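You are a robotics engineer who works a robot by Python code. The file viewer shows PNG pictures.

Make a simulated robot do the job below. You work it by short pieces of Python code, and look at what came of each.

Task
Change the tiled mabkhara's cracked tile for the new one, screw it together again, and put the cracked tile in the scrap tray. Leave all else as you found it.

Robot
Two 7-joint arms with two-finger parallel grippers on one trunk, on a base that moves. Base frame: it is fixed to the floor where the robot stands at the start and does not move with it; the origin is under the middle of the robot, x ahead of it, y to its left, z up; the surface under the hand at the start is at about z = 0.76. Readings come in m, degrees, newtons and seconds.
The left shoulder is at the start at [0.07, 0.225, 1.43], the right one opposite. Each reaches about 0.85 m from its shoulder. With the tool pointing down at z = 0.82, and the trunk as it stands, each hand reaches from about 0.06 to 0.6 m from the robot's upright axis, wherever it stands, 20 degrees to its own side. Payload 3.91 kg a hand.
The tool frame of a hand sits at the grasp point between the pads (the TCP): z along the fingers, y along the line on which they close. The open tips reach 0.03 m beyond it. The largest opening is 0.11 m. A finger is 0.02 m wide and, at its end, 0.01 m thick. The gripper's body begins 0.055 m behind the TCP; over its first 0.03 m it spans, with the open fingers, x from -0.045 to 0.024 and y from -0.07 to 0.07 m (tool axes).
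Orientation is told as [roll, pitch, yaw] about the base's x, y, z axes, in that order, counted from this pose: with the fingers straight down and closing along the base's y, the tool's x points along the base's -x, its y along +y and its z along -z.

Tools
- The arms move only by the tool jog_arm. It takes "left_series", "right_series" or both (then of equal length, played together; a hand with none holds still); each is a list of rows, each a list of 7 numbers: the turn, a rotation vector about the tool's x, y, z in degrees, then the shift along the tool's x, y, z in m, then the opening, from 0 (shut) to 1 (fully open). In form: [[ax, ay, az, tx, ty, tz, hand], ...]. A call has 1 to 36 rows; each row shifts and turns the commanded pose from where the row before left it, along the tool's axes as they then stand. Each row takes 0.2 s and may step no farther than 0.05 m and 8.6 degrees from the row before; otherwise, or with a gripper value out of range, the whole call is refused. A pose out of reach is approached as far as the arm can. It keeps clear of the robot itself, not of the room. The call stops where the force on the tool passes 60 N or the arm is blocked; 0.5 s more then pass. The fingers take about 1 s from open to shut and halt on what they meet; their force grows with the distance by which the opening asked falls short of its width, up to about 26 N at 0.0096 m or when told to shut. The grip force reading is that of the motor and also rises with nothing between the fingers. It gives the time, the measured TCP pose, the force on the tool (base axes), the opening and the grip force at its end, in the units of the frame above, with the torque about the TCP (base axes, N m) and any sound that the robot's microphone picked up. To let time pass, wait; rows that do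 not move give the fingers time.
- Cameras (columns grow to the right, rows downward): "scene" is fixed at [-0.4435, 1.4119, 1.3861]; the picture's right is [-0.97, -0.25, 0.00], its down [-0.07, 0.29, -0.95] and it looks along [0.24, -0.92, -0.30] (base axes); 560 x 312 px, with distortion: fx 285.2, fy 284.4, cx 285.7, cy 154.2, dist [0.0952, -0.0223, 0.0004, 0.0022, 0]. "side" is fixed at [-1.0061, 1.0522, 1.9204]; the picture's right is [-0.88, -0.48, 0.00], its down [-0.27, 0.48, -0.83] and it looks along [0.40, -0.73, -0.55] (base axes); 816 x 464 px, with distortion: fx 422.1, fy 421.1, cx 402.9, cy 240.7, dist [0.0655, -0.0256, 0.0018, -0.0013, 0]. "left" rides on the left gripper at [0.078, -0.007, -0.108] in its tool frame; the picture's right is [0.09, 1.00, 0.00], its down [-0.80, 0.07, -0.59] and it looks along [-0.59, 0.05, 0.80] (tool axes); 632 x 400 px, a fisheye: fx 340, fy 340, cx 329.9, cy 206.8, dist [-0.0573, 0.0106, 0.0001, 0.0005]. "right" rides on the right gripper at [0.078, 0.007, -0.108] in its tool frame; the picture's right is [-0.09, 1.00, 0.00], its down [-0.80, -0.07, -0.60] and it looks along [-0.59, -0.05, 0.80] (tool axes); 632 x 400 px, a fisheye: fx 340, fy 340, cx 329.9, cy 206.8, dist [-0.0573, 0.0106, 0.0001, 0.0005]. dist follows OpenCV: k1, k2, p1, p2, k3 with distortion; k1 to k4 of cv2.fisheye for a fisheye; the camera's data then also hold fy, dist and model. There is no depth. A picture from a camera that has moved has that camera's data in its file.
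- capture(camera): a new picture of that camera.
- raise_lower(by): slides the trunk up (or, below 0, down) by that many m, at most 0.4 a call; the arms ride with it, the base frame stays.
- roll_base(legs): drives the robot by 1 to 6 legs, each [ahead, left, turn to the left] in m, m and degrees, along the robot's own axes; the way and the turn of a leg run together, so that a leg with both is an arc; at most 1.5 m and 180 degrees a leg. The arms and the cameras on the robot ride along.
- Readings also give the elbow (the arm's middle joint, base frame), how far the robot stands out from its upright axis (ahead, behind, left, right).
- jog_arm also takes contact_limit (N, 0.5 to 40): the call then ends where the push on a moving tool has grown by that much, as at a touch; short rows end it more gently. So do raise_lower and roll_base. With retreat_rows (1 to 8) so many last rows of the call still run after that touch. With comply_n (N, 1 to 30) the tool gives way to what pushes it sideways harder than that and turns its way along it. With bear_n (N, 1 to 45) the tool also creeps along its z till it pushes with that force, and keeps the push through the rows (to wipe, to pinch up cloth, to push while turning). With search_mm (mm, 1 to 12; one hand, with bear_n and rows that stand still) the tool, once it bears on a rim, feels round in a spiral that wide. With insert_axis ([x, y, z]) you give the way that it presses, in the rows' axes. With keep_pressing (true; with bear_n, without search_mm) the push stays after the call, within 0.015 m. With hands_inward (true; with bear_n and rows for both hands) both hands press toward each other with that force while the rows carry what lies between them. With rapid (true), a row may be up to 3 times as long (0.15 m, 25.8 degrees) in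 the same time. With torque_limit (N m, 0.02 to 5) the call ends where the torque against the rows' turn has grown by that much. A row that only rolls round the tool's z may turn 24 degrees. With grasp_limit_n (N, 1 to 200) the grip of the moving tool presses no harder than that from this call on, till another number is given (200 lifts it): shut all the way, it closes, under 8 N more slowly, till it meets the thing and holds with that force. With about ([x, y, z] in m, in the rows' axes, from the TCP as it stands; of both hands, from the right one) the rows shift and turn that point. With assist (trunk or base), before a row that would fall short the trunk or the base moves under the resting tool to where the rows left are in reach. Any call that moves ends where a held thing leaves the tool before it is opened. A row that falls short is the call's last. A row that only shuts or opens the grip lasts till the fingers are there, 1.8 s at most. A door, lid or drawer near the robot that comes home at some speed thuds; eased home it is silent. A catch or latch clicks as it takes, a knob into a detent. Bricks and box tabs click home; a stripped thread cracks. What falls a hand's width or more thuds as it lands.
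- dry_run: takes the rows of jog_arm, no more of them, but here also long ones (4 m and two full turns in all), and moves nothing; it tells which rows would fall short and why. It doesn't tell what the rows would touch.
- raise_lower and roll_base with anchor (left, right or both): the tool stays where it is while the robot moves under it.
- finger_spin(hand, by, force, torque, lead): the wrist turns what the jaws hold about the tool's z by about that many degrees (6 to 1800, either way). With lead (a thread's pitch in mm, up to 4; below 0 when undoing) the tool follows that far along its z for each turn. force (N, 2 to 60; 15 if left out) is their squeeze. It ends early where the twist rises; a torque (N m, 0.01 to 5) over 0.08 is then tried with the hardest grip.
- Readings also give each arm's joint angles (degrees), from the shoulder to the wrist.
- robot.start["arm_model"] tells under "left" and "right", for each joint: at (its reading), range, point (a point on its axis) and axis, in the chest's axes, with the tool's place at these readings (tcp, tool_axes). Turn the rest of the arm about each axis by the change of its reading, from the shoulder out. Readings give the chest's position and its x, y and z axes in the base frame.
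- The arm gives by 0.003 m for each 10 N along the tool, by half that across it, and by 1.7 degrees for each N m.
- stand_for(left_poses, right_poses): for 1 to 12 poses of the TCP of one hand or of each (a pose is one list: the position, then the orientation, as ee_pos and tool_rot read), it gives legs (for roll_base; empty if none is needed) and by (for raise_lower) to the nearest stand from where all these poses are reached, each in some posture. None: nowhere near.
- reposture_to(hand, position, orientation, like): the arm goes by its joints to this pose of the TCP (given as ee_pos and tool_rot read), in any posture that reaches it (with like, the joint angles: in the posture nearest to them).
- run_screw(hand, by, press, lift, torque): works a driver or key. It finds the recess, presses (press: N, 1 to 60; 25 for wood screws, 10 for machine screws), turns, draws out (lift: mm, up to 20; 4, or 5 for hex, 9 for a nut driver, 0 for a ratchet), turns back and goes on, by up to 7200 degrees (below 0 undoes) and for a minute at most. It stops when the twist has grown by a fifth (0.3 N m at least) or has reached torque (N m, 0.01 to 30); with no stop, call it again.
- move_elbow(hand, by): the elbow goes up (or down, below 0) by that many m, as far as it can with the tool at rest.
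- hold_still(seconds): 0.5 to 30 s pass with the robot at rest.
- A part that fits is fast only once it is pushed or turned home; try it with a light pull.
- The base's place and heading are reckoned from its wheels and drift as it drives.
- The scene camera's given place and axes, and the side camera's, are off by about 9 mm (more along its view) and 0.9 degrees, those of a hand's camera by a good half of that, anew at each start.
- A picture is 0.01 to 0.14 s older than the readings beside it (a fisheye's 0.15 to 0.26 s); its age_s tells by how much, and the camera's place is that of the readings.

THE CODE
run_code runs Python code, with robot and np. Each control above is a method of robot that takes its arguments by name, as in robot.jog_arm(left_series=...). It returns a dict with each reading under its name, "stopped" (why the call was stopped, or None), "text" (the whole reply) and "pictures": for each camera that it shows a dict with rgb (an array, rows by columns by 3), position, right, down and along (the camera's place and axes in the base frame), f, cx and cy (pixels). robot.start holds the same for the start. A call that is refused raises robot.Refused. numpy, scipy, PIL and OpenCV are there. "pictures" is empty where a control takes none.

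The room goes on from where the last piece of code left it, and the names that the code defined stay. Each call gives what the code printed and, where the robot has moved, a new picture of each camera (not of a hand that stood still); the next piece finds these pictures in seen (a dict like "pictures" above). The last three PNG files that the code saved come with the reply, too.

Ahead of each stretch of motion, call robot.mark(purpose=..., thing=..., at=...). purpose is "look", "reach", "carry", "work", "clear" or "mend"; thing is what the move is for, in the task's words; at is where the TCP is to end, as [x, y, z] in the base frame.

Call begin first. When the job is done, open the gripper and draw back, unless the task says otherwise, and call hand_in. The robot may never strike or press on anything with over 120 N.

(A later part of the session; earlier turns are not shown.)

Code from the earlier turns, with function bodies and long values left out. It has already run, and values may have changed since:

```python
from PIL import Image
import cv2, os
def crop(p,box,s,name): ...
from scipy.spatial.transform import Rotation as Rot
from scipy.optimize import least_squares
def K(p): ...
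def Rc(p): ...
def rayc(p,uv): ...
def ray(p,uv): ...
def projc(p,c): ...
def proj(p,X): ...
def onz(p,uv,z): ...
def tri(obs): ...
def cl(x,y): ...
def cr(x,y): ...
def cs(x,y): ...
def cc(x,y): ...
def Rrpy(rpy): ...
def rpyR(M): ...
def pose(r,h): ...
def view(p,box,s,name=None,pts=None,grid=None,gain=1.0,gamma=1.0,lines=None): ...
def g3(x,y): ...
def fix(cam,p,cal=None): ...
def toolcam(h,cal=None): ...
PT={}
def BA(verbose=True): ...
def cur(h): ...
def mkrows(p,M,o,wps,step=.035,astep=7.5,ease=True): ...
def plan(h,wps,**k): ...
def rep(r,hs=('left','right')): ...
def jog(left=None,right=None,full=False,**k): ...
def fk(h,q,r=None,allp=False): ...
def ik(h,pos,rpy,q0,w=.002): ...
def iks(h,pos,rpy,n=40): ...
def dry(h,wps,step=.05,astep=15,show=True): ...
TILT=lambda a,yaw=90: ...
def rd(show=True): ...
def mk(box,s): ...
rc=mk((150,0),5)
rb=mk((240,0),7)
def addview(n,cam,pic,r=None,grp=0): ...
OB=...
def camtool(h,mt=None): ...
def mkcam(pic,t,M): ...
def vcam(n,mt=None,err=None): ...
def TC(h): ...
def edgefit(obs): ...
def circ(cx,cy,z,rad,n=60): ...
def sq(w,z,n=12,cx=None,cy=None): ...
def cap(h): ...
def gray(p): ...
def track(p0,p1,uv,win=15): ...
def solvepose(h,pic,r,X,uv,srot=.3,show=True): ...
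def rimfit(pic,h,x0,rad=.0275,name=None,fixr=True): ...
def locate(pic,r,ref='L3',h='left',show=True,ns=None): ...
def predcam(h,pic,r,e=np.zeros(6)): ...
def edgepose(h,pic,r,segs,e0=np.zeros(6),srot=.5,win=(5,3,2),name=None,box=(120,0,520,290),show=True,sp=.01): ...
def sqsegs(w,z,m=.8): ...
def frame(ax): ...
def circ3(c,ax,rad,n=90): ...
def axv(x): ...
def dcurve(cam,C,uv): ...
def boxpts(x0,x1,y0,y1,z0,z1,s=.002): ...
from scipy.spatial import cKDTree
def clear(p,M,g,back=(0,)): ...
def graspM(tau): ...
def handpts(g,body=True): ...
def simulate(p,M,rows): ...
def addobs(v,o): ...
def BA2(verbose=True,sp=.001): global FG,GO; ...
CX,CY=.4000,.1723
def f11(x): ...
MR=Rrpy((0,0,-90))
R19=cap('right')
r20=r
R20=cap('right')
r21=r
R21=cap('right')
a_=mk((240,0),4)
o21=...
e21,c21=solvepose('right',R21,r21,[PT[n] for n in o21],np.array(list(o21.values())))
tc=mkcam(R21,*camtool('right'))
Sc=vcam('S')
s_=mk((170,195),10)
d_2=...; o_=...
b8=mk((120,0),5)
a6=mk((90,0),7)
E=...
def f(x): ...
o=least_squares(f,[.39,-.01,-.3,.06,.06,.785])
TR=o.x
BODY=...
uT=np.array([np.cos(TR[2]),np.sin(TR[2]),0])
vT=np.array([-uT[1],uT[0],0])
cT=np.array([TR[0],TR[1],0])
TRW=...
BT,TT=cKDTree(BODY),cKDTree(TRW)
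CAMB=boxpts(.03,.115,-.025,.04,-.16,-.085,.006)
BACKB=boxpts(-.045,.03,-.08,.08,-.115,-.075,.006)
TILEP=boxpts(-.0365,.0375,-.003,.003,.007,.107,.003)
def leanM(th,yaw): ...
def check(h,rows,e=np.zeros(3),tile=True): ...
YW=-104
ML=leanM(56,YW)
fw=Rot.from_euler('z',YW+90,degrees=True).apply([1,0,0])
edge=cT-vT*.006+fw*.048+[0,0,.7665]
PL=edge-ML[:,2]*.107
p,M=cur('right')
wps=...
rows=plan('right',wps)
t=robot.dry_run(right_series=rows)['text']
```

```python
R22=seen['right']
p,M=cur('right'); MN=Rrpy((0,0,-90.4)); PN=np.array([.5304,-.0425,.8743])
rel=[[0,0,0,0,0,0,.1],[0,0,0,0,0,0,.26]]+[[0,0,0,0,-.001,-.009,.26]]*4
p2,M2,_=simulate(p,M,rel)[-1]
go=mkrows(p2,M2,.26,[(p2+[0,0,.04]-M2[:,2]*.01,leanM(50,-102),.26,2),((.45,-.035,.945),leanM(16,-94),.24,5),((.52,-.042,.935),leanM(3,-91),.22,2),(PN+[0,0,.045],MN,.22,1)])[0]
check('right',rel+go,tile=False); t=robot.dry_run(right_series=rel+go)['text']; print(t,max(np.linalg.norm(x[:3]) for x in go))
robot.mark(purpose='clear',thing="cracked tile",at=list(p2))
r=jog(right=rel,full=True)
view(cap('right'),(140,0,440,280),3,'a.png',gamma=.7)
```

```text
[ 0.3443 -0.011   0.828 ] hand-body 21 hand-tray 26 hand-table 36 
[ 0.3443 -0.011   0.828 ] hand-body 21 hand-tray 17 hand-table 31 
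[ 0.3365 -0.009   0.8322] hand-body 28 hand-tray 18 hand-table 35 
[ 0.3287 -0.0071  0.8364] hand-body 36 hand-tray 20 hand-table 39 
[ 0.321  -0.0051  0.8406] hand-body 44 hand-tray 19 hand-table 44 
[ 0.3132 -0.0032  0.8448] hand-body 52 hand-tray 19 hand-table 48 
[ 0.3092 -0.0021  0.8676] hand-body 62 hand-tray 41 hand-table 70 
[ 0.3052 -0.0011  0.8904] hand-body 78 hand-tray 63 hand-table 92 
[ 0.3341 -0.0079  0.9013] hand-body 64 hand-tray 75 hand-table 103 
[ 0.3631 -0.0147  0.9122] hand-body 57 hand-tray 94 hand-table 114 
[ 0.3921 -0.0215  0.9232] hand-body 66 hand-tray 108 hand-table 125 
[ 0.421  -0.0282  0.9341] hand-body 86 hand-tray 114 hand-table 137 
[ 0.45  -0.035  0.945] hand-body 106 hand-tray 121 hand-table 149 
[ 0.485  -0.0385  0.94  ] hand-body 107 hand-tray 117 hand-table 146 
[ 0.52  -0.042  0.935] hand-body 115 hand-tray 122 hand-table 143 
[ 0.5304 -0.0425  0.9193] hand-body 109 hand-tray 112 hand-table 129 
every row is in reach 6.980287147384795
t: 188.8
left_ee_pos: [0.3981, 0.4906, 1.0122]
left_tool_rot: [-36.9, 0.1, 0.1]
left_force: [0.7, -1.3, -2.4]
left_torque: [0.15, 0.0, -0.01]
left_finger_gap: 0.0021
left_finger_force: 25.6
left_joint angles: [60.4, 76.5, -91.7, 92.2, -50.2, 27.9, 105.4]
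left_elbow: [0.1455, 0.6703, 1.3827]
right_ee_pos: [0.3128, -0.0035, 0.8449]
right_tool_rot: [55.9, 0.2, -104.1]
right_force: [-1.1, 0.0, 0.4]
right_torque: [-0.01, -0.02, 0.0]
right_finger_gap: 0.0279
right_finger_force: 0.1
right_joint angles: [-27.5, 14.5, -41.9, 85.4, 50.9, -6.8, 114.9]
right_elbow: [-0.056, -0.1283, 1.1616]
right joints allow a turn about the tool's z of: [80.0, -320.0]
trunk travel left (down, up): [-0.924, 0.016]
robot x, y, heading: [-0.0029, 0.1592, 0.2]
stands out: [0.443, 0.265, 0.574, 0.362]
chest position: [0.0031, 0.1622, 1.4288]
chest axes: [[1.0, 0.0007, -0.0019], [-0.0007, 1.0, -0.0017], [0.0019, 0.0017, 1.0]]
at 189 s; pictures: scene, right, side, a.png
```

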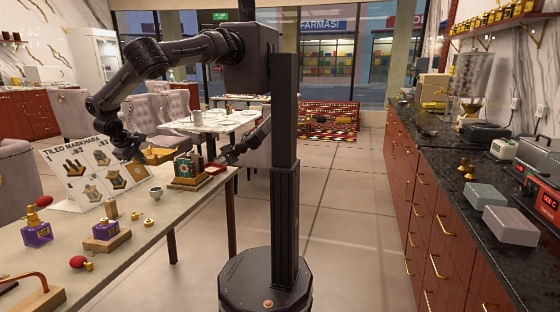

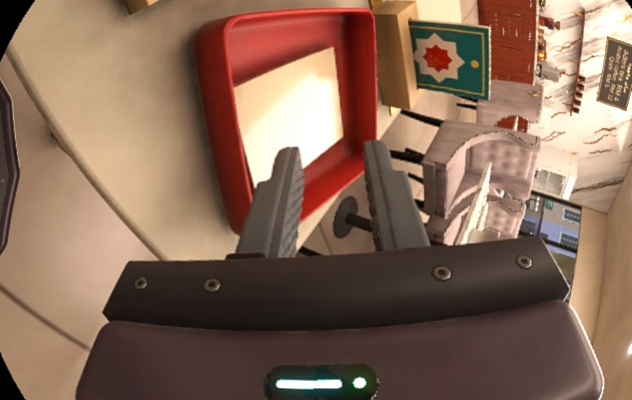

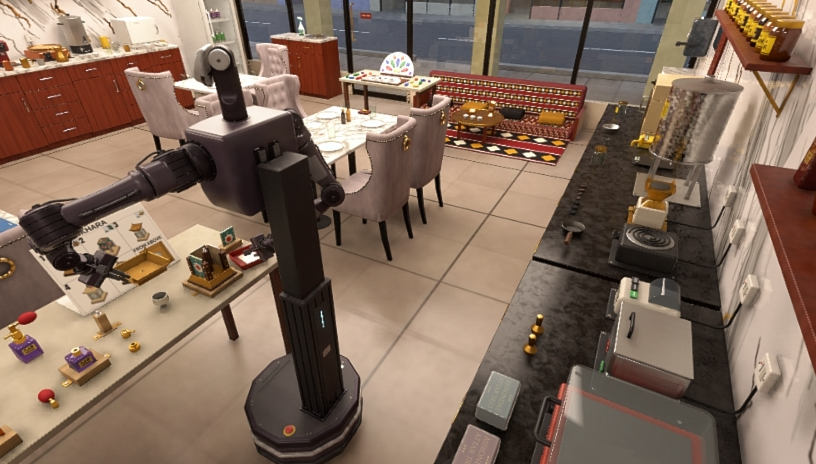

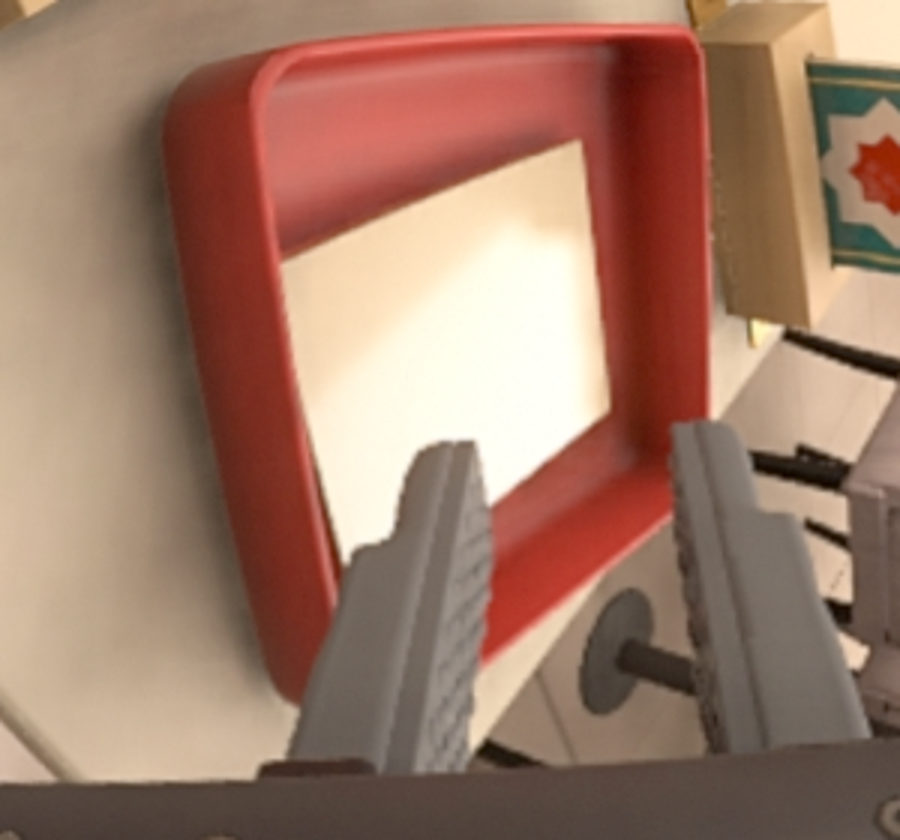

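```python
robot.mark(purpose='reach',thing="new tile",at=list(PN))
r=jog(right=go); r23=r; R23=cap('right')
view(R23,(260,0,420,220),6,'a.png',grid=10,gamma=.8)
```

```text
t 191.9 stopped None
right [0.5277, -0.0446, 0.9164] [0.1, 0.4, -90.5] F [0.0, 0.5, 0.6] T [-0.01, -0.02, 0.0] gap 0.0246 0.1 q [14.8, -0.3, -0.8, 72.5, -8.2, -87.0, 99.6]
at 192 s; pictures: scene, right, side, a.png
```

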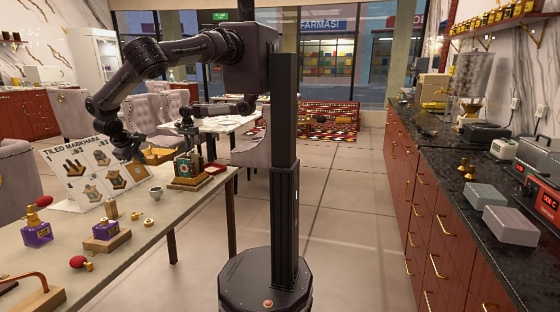

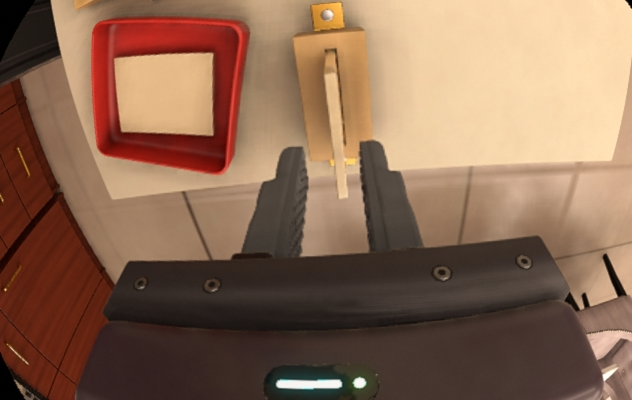

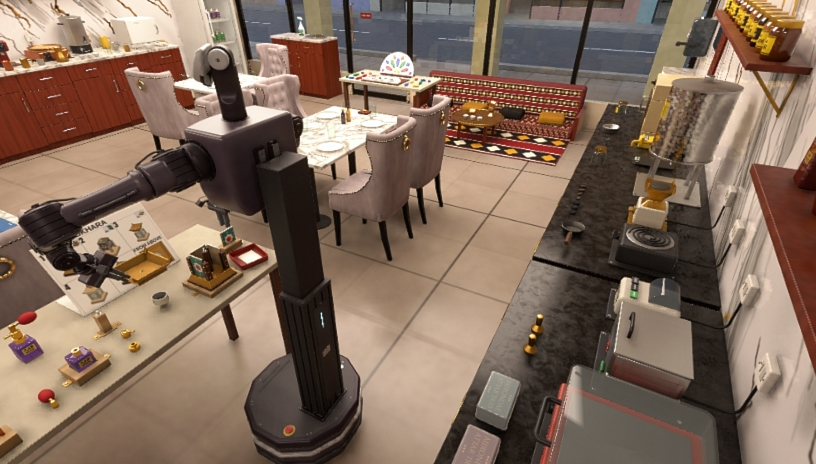

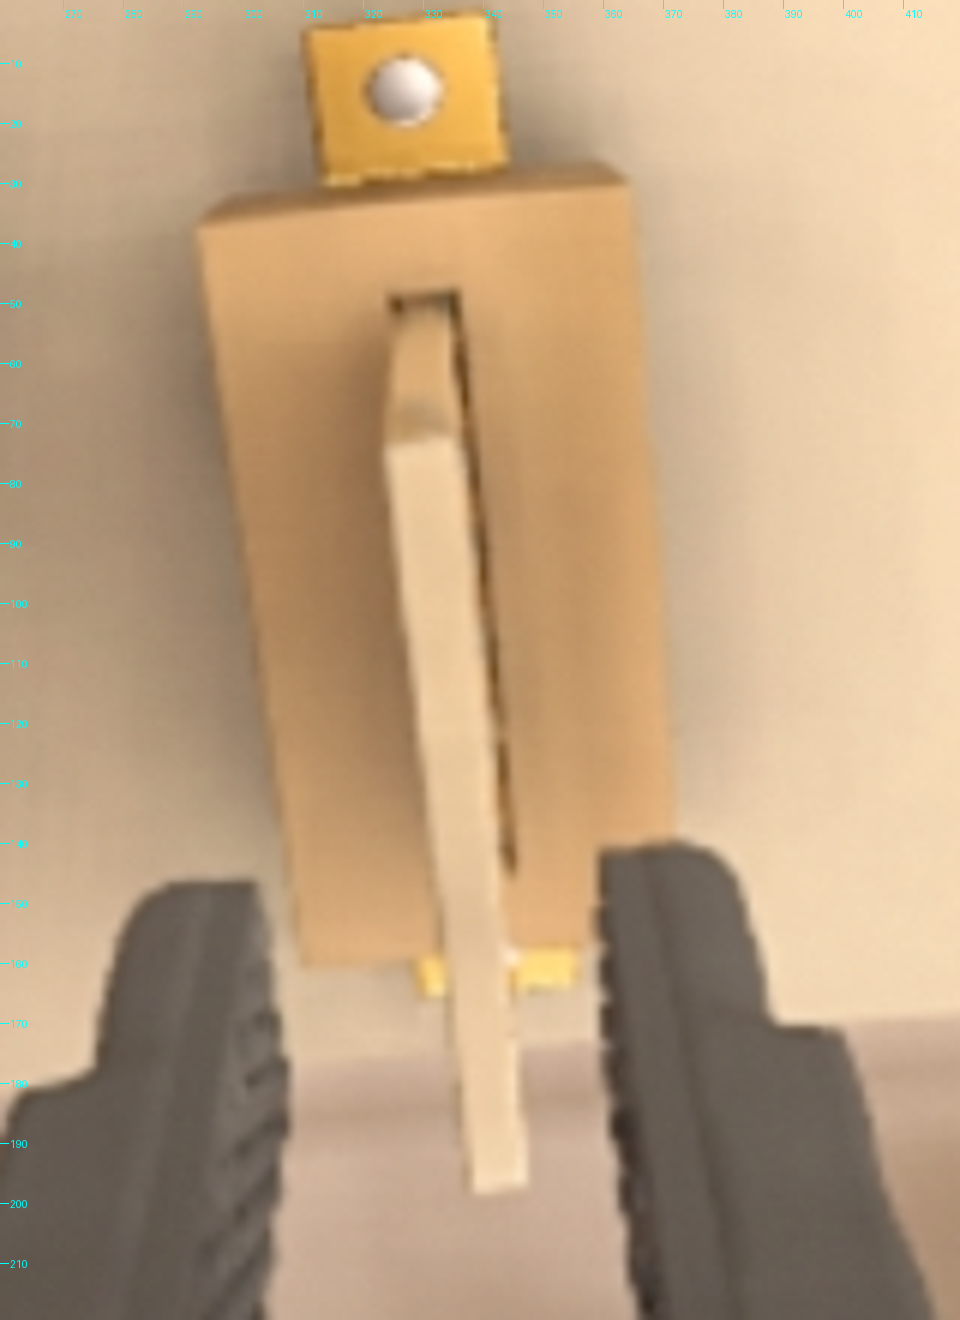

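```python
a_=mk((260,0),6)
o23={'st_b':a_(197,231),'st_a':a_(301,967),'st_scr2':a_(404,91),'tile_p':a_(384,448),'tile_m':a_(472,1194),'tile_bp':a_(387,294),'st_tab':a_(420,997),'tab':(112.5,198.5),'tabfar':(611,160)}
e23,c23=solvepose('right',R23,r23,[PT[n] for n in o23],np.array(list(o23.values())),srot=.2)
p,M=cur('right'); pt=p+e23[:3]; Mt=Rot.from_rotvec(e23[3:]).as_matrix()@M
Q=np.array([onz(c23,a_(*uv),.8673) for uv in [(384,448),(463,438),(472,1194),(526,1187)]]); print(Q,np.linalg.norm(Q[:2].mean(0)-Q[2:].mean(0)))
dirn=Q[:2].mean(0)-Q[2:].mean(0); yawN=-90-np.degrees(np.arctan2(dirn[0],dirn[1])); print(Q.mean(0),yawN,pt,rpyR(Mt))
print([onz(c23,a_(*uv),.7932) for uv in [(387,294),(460,289),(516,875),(452,312)]])
```

```text
right true-reading mm [0.6 1.3 1.5] deg [0.08 0.04 0.06] res [-0.2, -1.0, 0.2, -0.3, -0.4, 1.0, 0.4, 0.3, -1.9, -0.2, 1.0, 2.5, -0.0, -0.6, -0.7, 0.2, 0.9, -0.2]
[[ 0.5274 -0.0055  0.8673]
 [ 0.5339 -0.0052  0.8673]
 [ 0.528  -0.0796  0.8673]
 [ 0.5333 -0.0793  0.8673]] 0.07412635778042422
[ 0.5307 -0.0424  0.8673] -89.97952087612235 [ 0.5283 -0.0433  0.9179] [  0.0544   0.4768 -90.4429]
[array([ 0.5263, -0.0038,  0.7932]), array([ 0.5347, -0.004 ,  0.7932]), array([ 0.5348, -0.0813,  0.7932]), array([ 0.5335, -0.0067,  0.7932])]
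at 192 s; pictures: none, as the robot has not moved
```

```python
PN=np.array([.5307,-.0433,.8743])
rows=mkrows(pt,Mt,.22,[(PN+[0,0,.028],MR,.2,1),(PN+[0,0,.01],MR,.18,1),(PN,MR,.16,1)])[0]
robot.mark(purpose='reach',thing="new tile",at=list(PN))
r=jog(right=rows); r24=r; R24=cap('right')
view(R24,(260,0,420,270),5,'a.png',grid=10,gamma=.8)
```

```text
t 193.8 stopped None
right [0.5312, -0.0424, 0.8742] [0.0, -0.3, -90.0] F [-0.3, 0.1, 0.3] T [0.01, 0.01, -0.06] gap 0.0176 0.1 q [17.3, 0.5, -2.9, 62.7, -6.7, -79.6, 99.3]
at 194 s; pictures: scene, right, side, a.png
```

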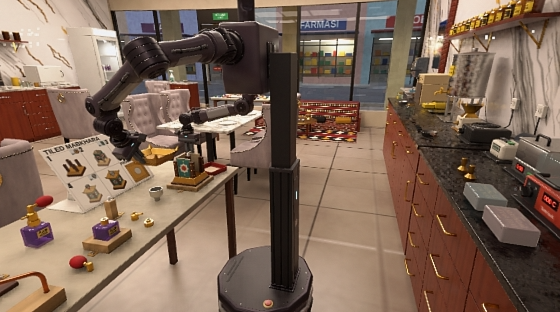

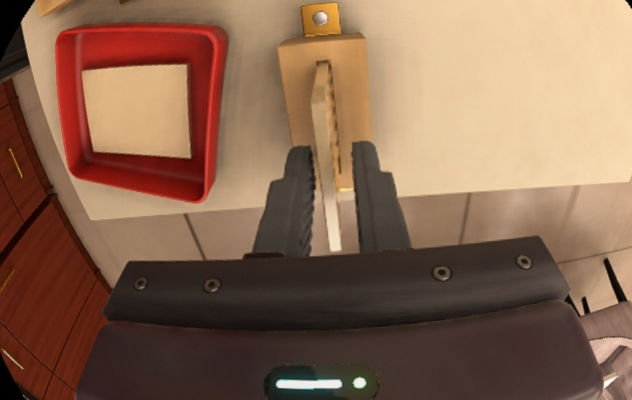

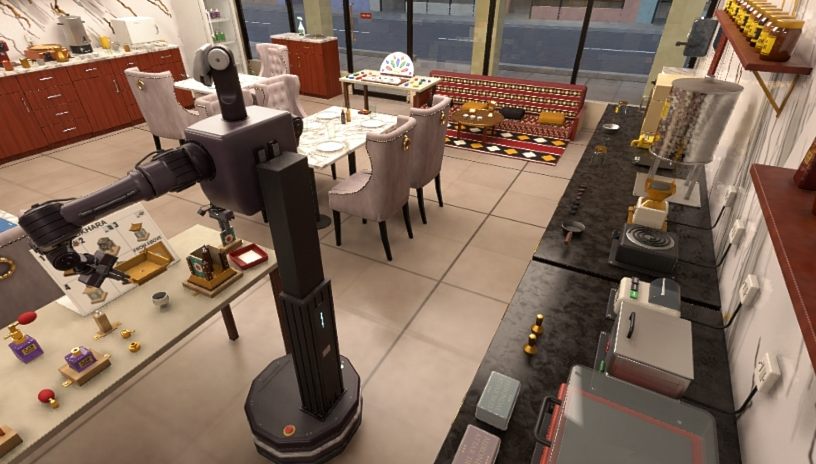

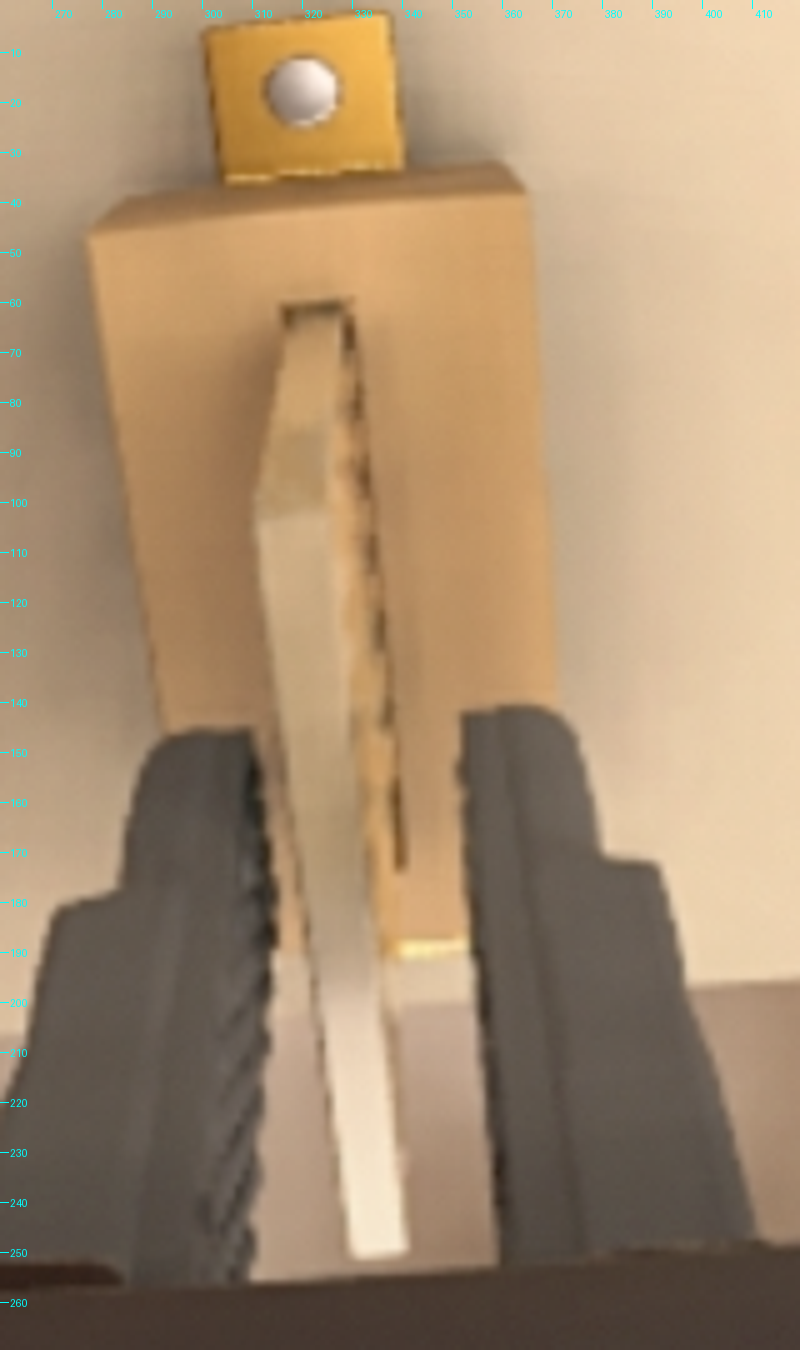

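```python
r=jog(right=[[0,0,0,-.0005,-.0016,0,.11],[0,0,0,0,0,0,0],[0,0,0,0,0,0,0],[0,0,0,0,0,0,0]]); print(r['right_mean force']); r25=r; R25=cap('right')
im=Image.new('RGB',(1120,1400))
for i,pc in enumerate((R20,R25)): im.paste(view(pc,(290,40,370,260),6,grid=10,gamma=.8),(i*500,0))
im.save('a.png')
```

```text
t 195.1 stopped None
right [0.5308, -0.0439, 0.8745] [-0.1, -0.4, -90.0] F [0.1, 1.0, 0.1] T [-0.02, 0.0, 0.01] gap 0.0053 26.0 q [17.0, 0.5, -2.8, 63.1, -6.7, -79.9, 99.2]
[0.09, 0.11, -0.02]
at 195 s; pictures: scene, right, side, a.png
```

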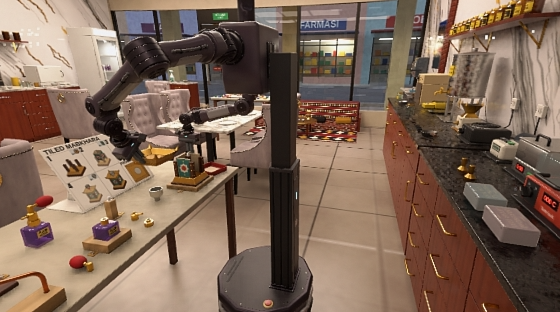

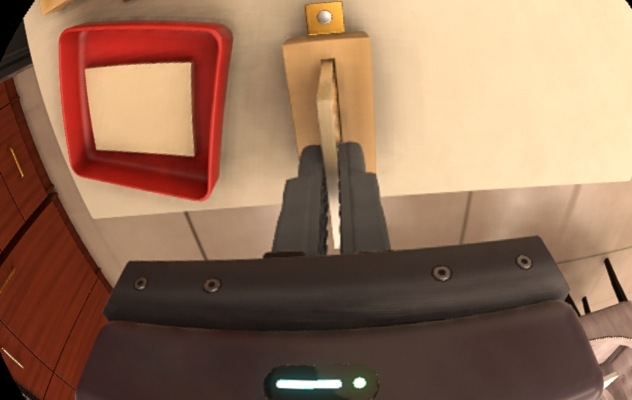

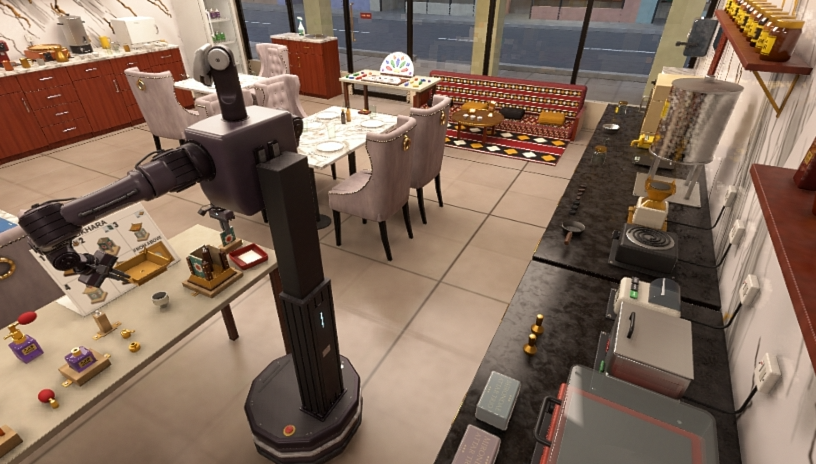

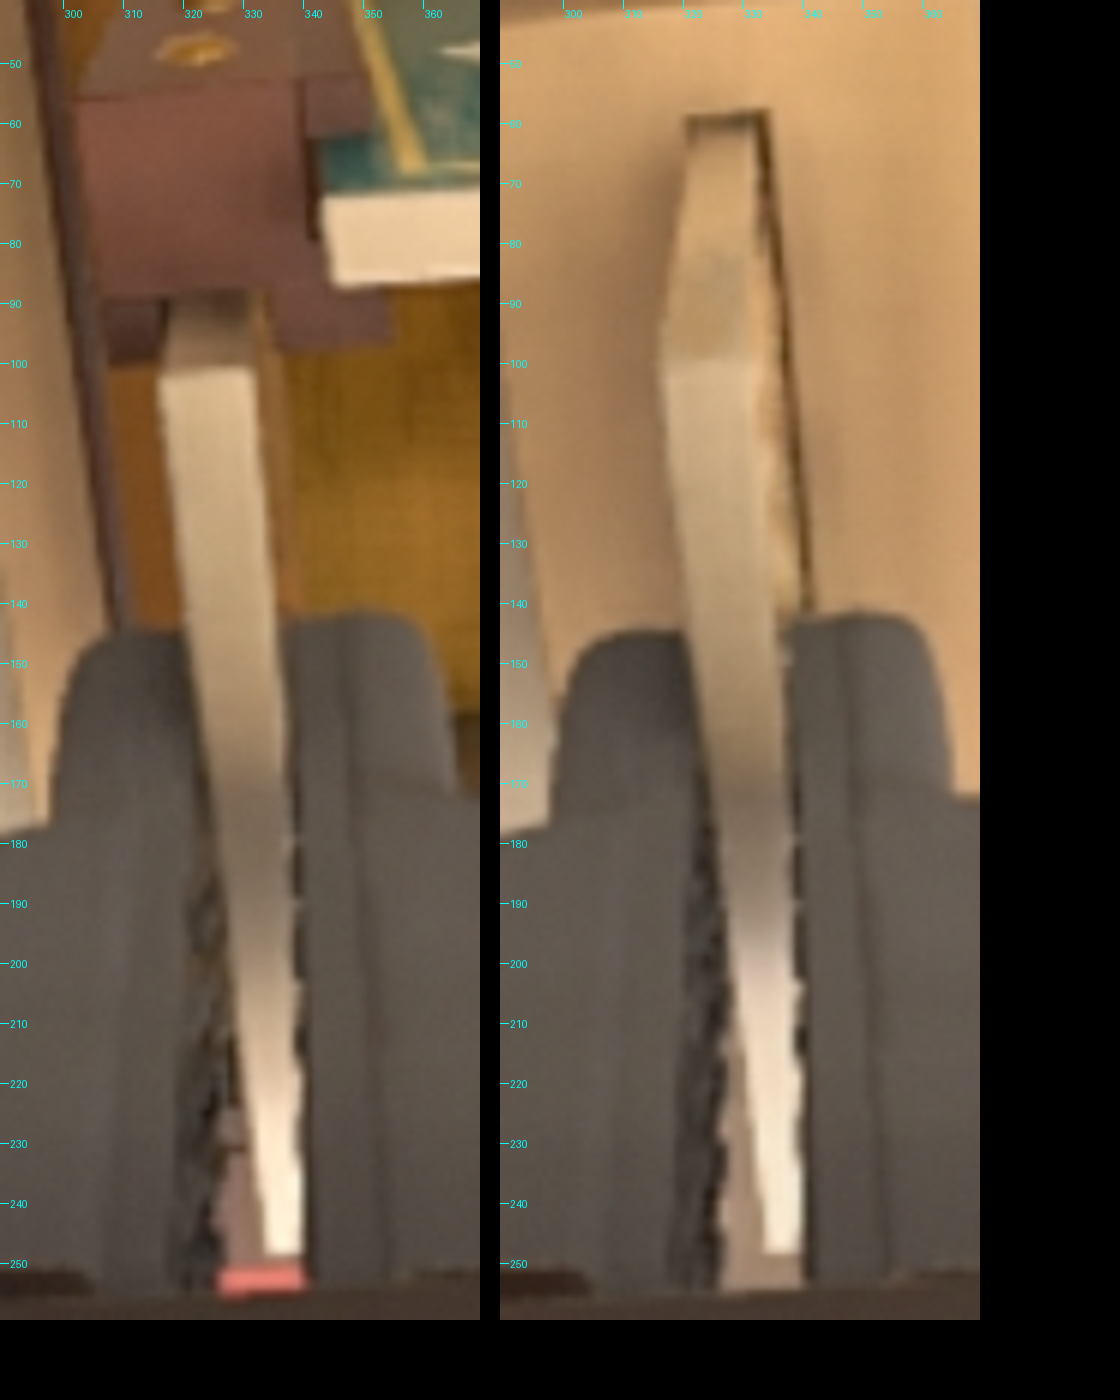

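```python
p,M=cur('right'); u=M.T@np.array([0,0,1.]); MI=Rrpy((-.1,-.3,-90))
robot.mark(purpose='carry',thing="new tile",at=[.3547,.173,.925])
r=jog(right=[[0,0,0,*(u*.034),0]],contact_limit=6)
if r['stopped'] is None:
    p,M=cur('right')
    wps=[(p+[-.005,0,.025],MI,0,1),((.44,-.005,1.0),MI,0,4),((.358,.05,1.038),MI,0,4),((.350,.14,1.04),MI,0,3),((.353,.170,1.036),MI,0,2),((.3552,.1725,1.023),MI,0,2)]
    rows=plan('right',wps); check('right',rows); t=robot.dry_run(right_series=rows)['text']; print(t)
    if t.startswith('every'):
        r=jog(right=rows); r26=r; R26=cap('right'); view(R26,(280,0,500,200),6,'a.png',grid=10,gamma=.75)
```

```text
t 196.8 stopped None
right [0.5332, -0.0431, 0.9094] [0.0, -0.4, -90.0] F [-0.8, 0.5, -1.7] T [0.02, 0.0, 0.01] gap 0.0053 26.3 q [16.2, 0.1, -2.1, 69.6, -6.6, -85.6, 98.7]
[ 0.5282 -0.0431  0.9344] hand-body 120 hand-tray 129 hand-table 144 tile-body 111 tile-tray 70 tile z 0.827
[ 0.5061 -0.0336  0.9508] hand-body 124 hand-tray 135 hand-table 160 tile-body 106 tile-tray 64 tile z 0.844
[ 0.4841 -0.024   0.9672] hand-body 134 hand-tray 148 hand-table 177 tile-body 108 tile-tray 71 tile z 0.860
[ 0.4621 -0.0145  0.9836] hand-body 127 hand-tray 164 hand-table 193 tile-body 96 tile-tray 86 tile z 0.876
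[ 0.44  -0.005  1.   ] hand-body 124 hand-tray 180 hand-table 209 tile-body 86 tile-tray 103 tile z 0.893
[0.4195 0.0087 1.0095] hand-body 116 hand-tray 190 hand-table 219 tile-body 73 tile-tray 112 tile z 0.902
[0.399  0.0225 1.019 ] hand-body 110 hand-tray 199 hand-table 228 tile-body 59 tile-tray 122 tile z 0.912
[0.3785 0.0362 1.0285] hand-body 107 hand-tray 208 hand-table 238 tile-body 45 tile-tray 131 tile z 0.921
[0.358 0.05  1.038] hand-body 106 hand-tray 218 hand-table 247 tile-body 33 tile-tray 141 tile z 0.931
[0.3553 0.08   1.0387] hand-body 93 hand-tray 219 hand-table 248 tile-body 12 tile-tray 142 tile z 0.931
[0.3527 0.11   1.0393] hand-body 89 hand-tray 222 hand-table 249 tile-body 12 tile-tray 143 tile z 0.932
[0.35 0.14 1.04] hand-body 84 hand-tray 230 hand-table 249 tile-body 13 tile-tray 148 tile z 0.933
[0.3515 0.155  1.038 ] hand-body 79 hand-tray 232 hand-table 247 tile-body 11 tile-tray 151 tile z 0.931
[0.353 0.17  1.036] hand-body 76 hand-tray 236 hand-table 245 tile-body 9 tile-tray 155 tile z 0.929
[0.3541 0.1713 1.0295] hand-body 70 hand-tray 231 hand-table 239 tile-body 2 tile-tray 150 tile z 0.922
[0.3552 0.1725 1.023 ] hand-body 64 hand-tray 225 hand-table 232 tile-body 1 tile-tray 145 tile z 0.916
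every row is in reach
t 200.5 stopped None
right [0.3532, 0.1708, 1.0222] [-0.1, -0.4, -90.0] F [-0.1, 0.0, -0.4] T [0.03, 0.0, -0.03] gap 0.0053 25.9 q [-1.8, -0.5, -37.8, 107.8, -5.8, -106.8, 133.5]
at 200 s; pictures: scene, right, side, a.png
```

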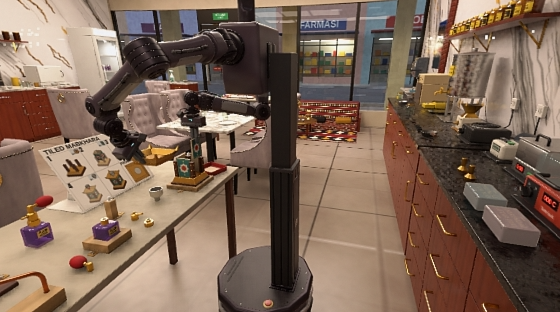

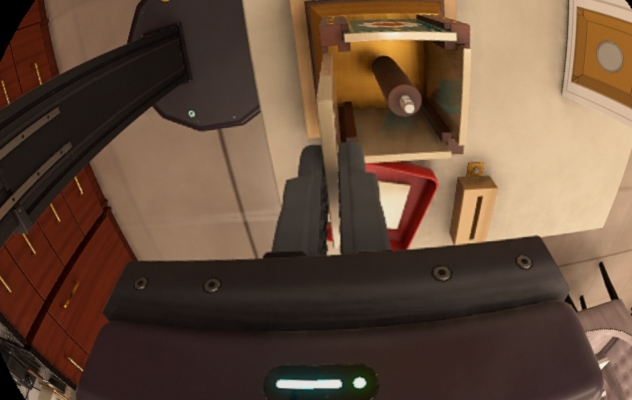

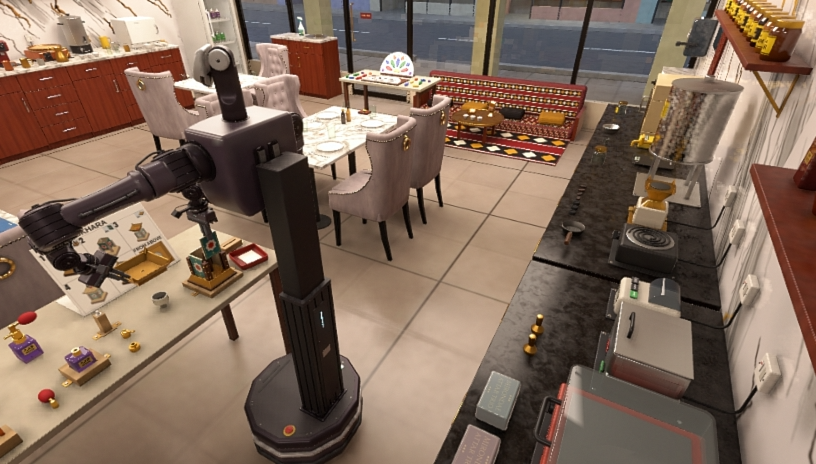

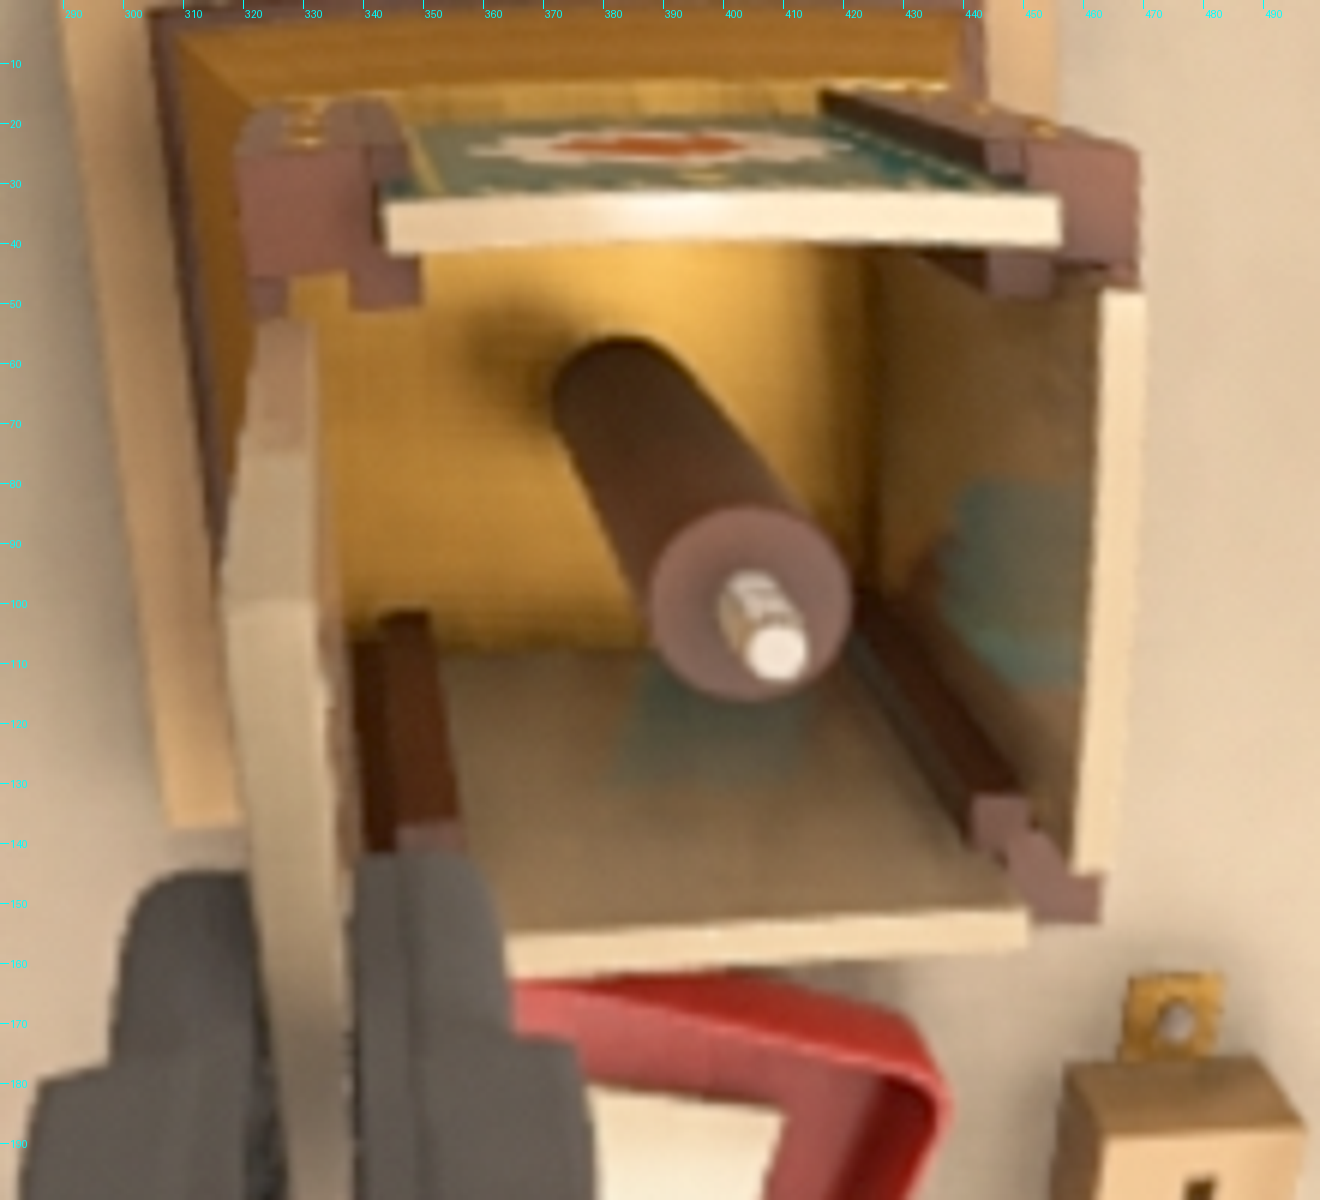

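```python
a_=mk((280,0),6)
o26={'po_mp':a_(236,152),'ty_o':a_(383,204),'ty_i':a_(388,255),'ty_o2':a_(1061,196),'ty_i2':a_(1062,246),'stud':a_(777,652),'tx_i2':a_(1073,873),'tx_o2':a_(1113,872),'lip_in':a_(424,305),'pp_lip':a_(973,796),'b_mm':a_(168,829),'st_b':a_(1103,1137),'st_scr2':a_(1176,1020),'g_o':a_(288,277),'g_i':a_(349,270),'m_lipi':a_(397,825),'lip_out':a_(254,318)}
e26,c26=solvepose('right',R26,r26,[PT[n] for n in o26],np.array(list(o26.values())),srot=.2)
def truepose(h,r,e):
    p,M=pose(r,h); return p+e[:3],Rot.from_rotvec(e[3:]).as_matrix()@M
pt,Mt=truepose('right',r26,e26); print(pt,rpyR(Mt))
tc=mkcam(R26,*camtool('right'))
def intool(uv,ax,val): o_,d_=ray(tc,uv); return o_+d_*(val-o_[ax])/d_[ax]
B=[intool(a_(*uv),2,.107) for uv in [(262,322),(315,319)]]; Tp=[intool(a_(*uv),2,.007) for uv in [(222,602),(313,597)]]; print(B,Tp)
print('old', intool(mk((240,0),4)(336,219),2,.107),intool(mk((240,0),4)(371,216),2,.107))
bp=pt+Mt@np.mean(B,0); print('bottom +y end',bp,'groove',(PT['g_o']+PT['g_i'])/2, 'old tile end',(PT['ct_po']+PT['ct_pi'])/2)
uv=track(R19,R20,[OB[n]['R19'] for n in ('rc_mp','rc_pp','po_mp','ty_o','ty_i','stud','ty_o2','ty_i2','tx_i2','pp_lip','lip_in')],13)
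e20,c20=solvepose('right',R20,r20,[PT[n] for n in ('rc_mp','rc_pp','po_mp','ty_o','ty_i','stud','ty_o2','ty_i2','tx_i2','pp_lip','lip_in')],uv,srot=.2); a,b=truepose('right',r20,e20); print('grasp pose',a,rpyR(b),a+b@[.0375,0,.107])
a,b=truepose('right',r21,e21); print('lifted pose',a,rpyR(b),a+b@[.0375,0,.107])
```

```text
right true-reading mm [-2.2 -0.7 -1.6] deg [-0.13 -0.12  0.04] res [-0.4, 0.8, 0.1, -0.6, 0.1, -0.3, -0.1, 0.1, 0.0, -0.1, 0.2, 0.4, -0.2, -0.4, 0.2, 0.1, 0.3, -0.4, -0.7, -0.1, 0.5, -0.3, 0.3, 0.1, -0.3, 0.7, -0.3, 0.1, 0.3, 0.7, 0.6, 0.1, -1.0, -0.3]
[0.351  0.1701 1.0206] [  0.0211  -0.5275 -89.9612]
[array([ 0.0382, -0.0026,  0.107 ]), array([0.038 , 0.0031, 0.107 ])] [array([ 0.0384, -0.0027,  0.007 ]), array([0.0382, 0.0029, 0.007 ])]
old [ 0.0375 -0.0024  0.107 ] [0.0375 0.0032 0.107 ]
bottom +y end [0.3513 0.2073 0.9133] groove [0.3548 0.2106 0.9046] old tile end [0.3546 0.2108 0.9191]
right true-reading mm [0.4 0.6 0.2] deg [ 0.15 -0.1   0.06] res [0.1, -1.0, -0.3, -0.7, 3.4, 78.4, -0.4, -0.5, -0.4, -0.6, -0.2, -0.0, -0.1, 0.1, -0.0, -0.2, -0.0, 0.0, 0.2, 0.6, 15.6, 112.3]
grasp pose [0.3546 0.1722 0.9252] [ -0.2997   0.0457 -89.9437] [0.354  0.2098 0.8182]
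lifted pose [0.3545 0.1725 1.0266] [ -0.2756  -0.2891 -89.9503] [0.354  0.2095 0.9194]
at 200 s; pictures: none, as the robot has not moved
```

```python
MI=Rrpy((-.05,.05,-90)); BE=np.array([.0381,.0002,.107])
def aim(pt,Mt,z,M2=None):
    M2=MI if M2 is None else M2
    tgt=np.array([.3548,.2104,z])-M2@BE
    return mkrows(pt,Mt,0,[(tgt,M2,0,1)])[0],tgt
rows,tgt=aim(pt,Mt,.9085); print(rows,tgt)
r=jog(right=rows+[[0]*7]); r27=r; R27=cap('right'); view(R27,(280,0,500,200),6,'a.png',grid=10,gamma=.75)
```

```text
[[0.07121795018737748, 0.5775194253818872, 0.03864190518997562, 0.002102244892238933, 0.003711165030442221, 0.005152209958615801, 0.0]] [0.3547 0.1722 1.0155]
t 201.0 stopped None
right [0.3555, 0.173, 1.017] [-0.3, 0.5, -90.0] F [-0.2, 0.2, -0.9] T [0.0, 0.03, 0.03] gap 0.0053 25.7 q [-1.9, -1.3, -37.0, 106.5, -5.7, -105.7, 132.5]
at 201 s; pictures: scene, right, side, a.png
```

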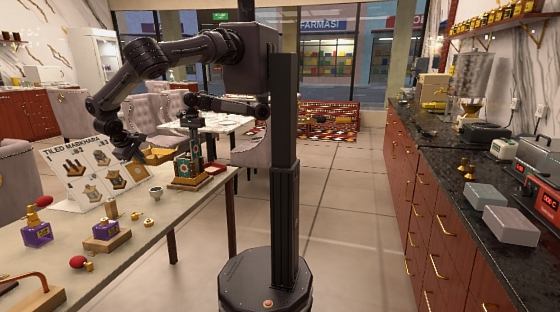

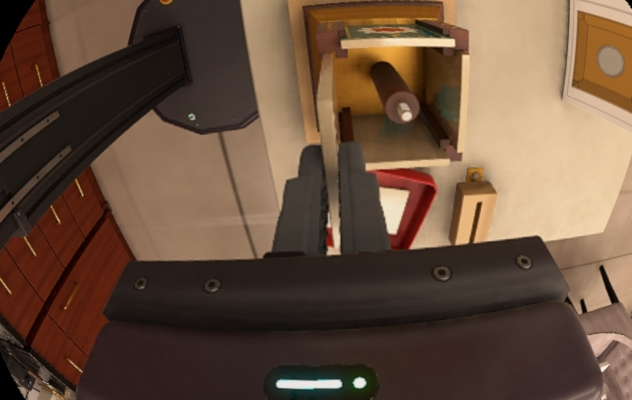

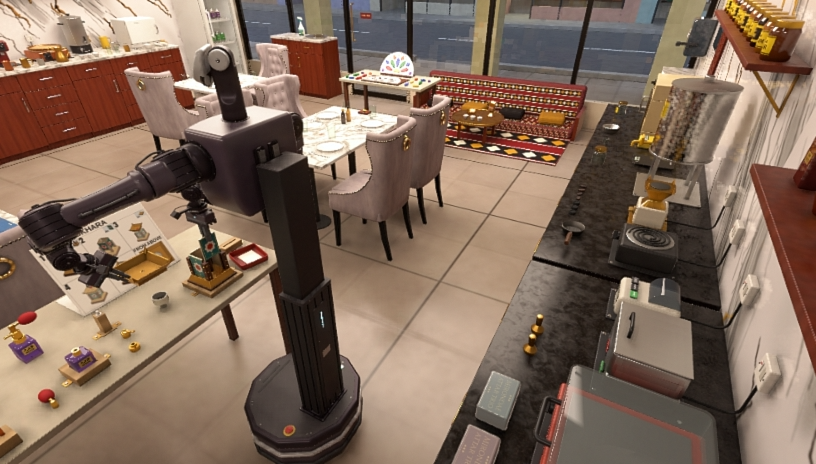

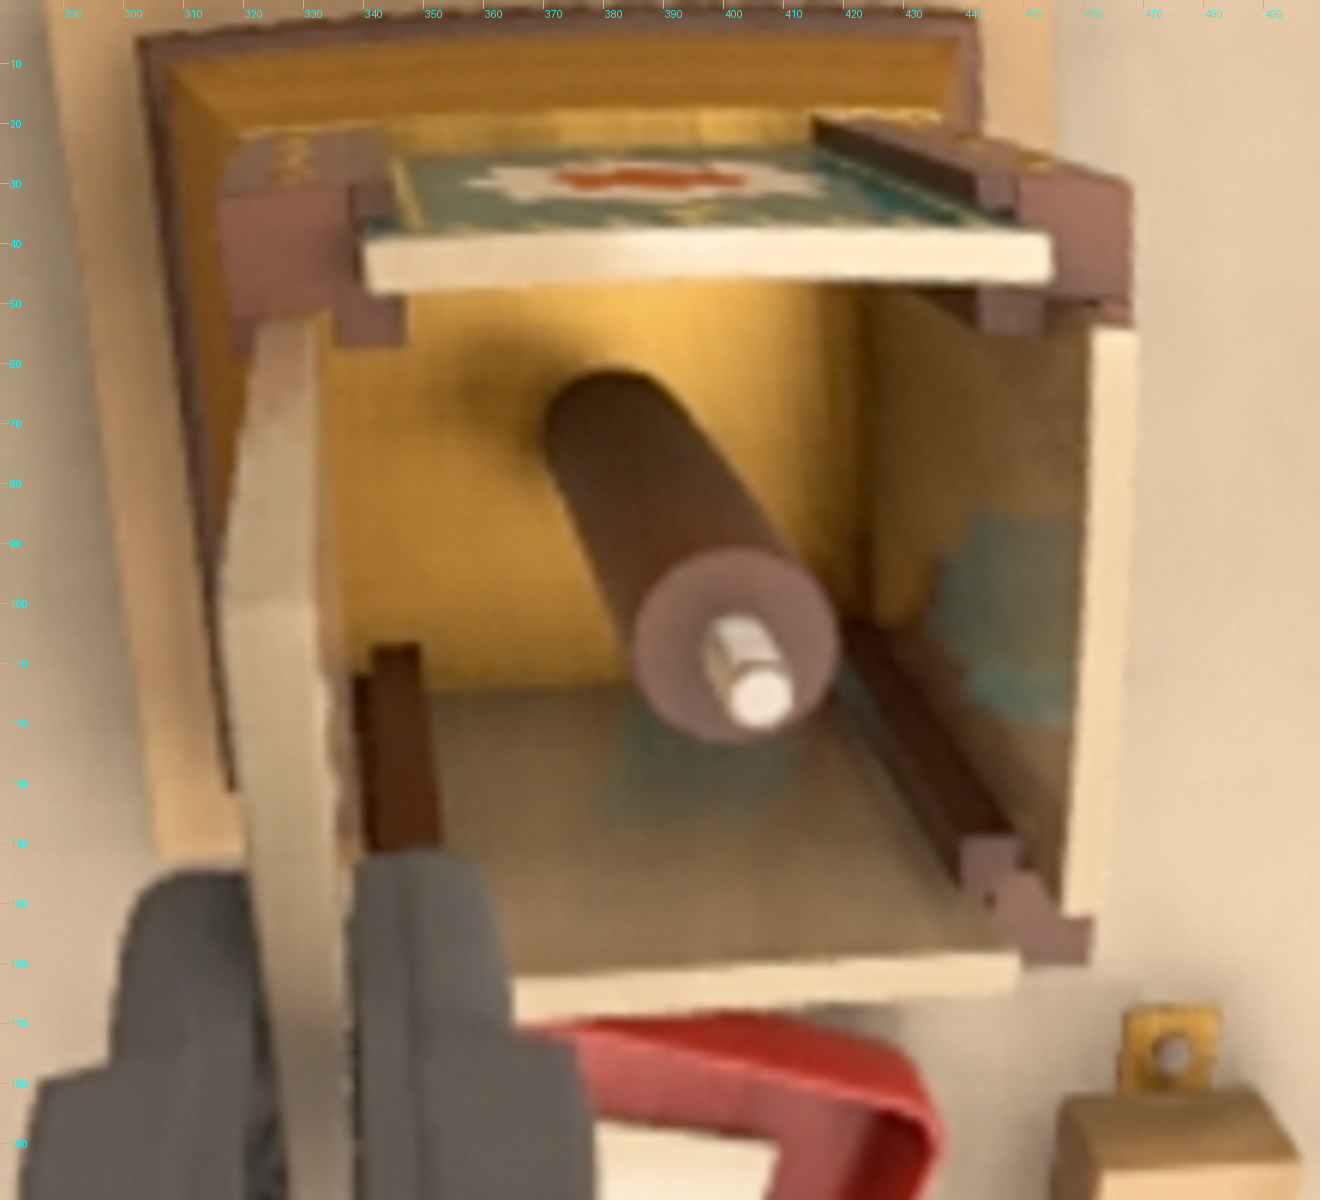

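```python
def trackg(p0,p1,uv0,uv1,win=11):
    a=np.array(uv0,np.float32).reshape(-1,1,2); b=np.array(uv1,np.float32).reshape(-1,1,2).copy()
    g0,g1=gray(p0).astype(float),gray(p1).astype(float); g1=np.clip(g1*g0[:250,250:480].mean()/g1[:250,250:480].mean(),0,255)
    b,st,er=cv2.calcOpticalFlowPyrLK(g0.astype(np.uint8),g1.astype(np.uint8),a,b,winSize=(win,win),maxLevel=1,flags=cv2.OPTFLOW_USE_INITIAL_FLOW,criteria=(3,60,.001))
    return b[:,0].astype(float)
NS=['po_mp','ty_o','ty_i','ty_o2','ty_i2','stud','tx_i2','tx_o2','lip_in','pp_lip','b_mm','st_b','st_scr2']
def rloc(pic,r,e0,ref=(R26,o26),ns=NS):
    e=e0
    for it in range(2):
        g=proj(predcam('right',pic,r,e),[PT[n] for n in ns]); uv=trackg(ref[0],pic,[ref[1][n] for n in ns],g)
        e,c=solvepose('right',pic,r,[PT[n] for n in ns],uv,srot=.2,show=it==1)
    a,b=truepose('right',r,e); print('true',a,rpyR(b),'bottom +y end',a+b@BE); return e,a,b
e27,pt,Mt=rloc(R27,r27,e26)
```

```text
right true-reading mm [-1.5  0.3 -0. ] deg [-0.75 -0.02  0.12] res [-1.9, 2.2, 0.2, -0.5, 0.2, -0.3, 0.1, -0.1, 0.1, -0.1, 0.2, 0.4, -0.2, -0.2, -0.1, 0.2, 0.0, -0.2, -0.7, -0.4, 1.7, 1.3, 0.4, -0.3, -0.4, 0.6]
true [0.354  0.1733 1.017 ] [ -0.2853  -0.2501 -89.8817] bottom +y end [0.3535 0.2109 0.9098]
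at 201 s; pictures: none, as the robot has not moved
```

```python
rows,tgt=aim(pt,Mt,.9068,Rrpy((-.15,-.1,-89.95))); print(rows)
r=jog(right=rows+[[0]*7]); r28=r; R28=cap('right')
e28,pt,Mt=rloc(R28,r28,e27)
view(R28,(300,20,380,80),14,'a.png',grid=10,gamma=.75)
```

```text
[[-0.13508373636651289, 0.15035548797469175, 0.06773202149532372, -0.000753572542310832, 0.0009758184608143704, 0.0031238430884361814, 0.0]]
t 201.6 stopped None
right [0.3563, 0.1718, 1.0135] [0.0, 0.5, -90.0] F [0.6, 0.3, -1.6] T [-0.03, -0.02, -0.01] gap 0.0053 25.7 q [-2.1, -0.8, -37.0, 106.6, -5.7, -105.0, 132.6]
right true-reading mm [-1.1  1.7  1. ] deg [-0.43  0.04  0.13] res [-2.6, 2.7, 0.3, -0.5, 0.1, -0.3, 0.0, 0.1, 0.2, -0.1, 0.3, 0.4, -0.1, -0.3, -0.1, 0.1, -0.1, -0.2, -0.6, -0.3, 0.7, 3.9, 0.5, -0.4, -0.5, 0.9]
true [0.3552 0.1735 1.0145] [ -0.0379   0.0709 -89.8675] bottom +y end [0.3552 0.2117 0.9076]
at 202 s; pictures: scene, side, a.png
```

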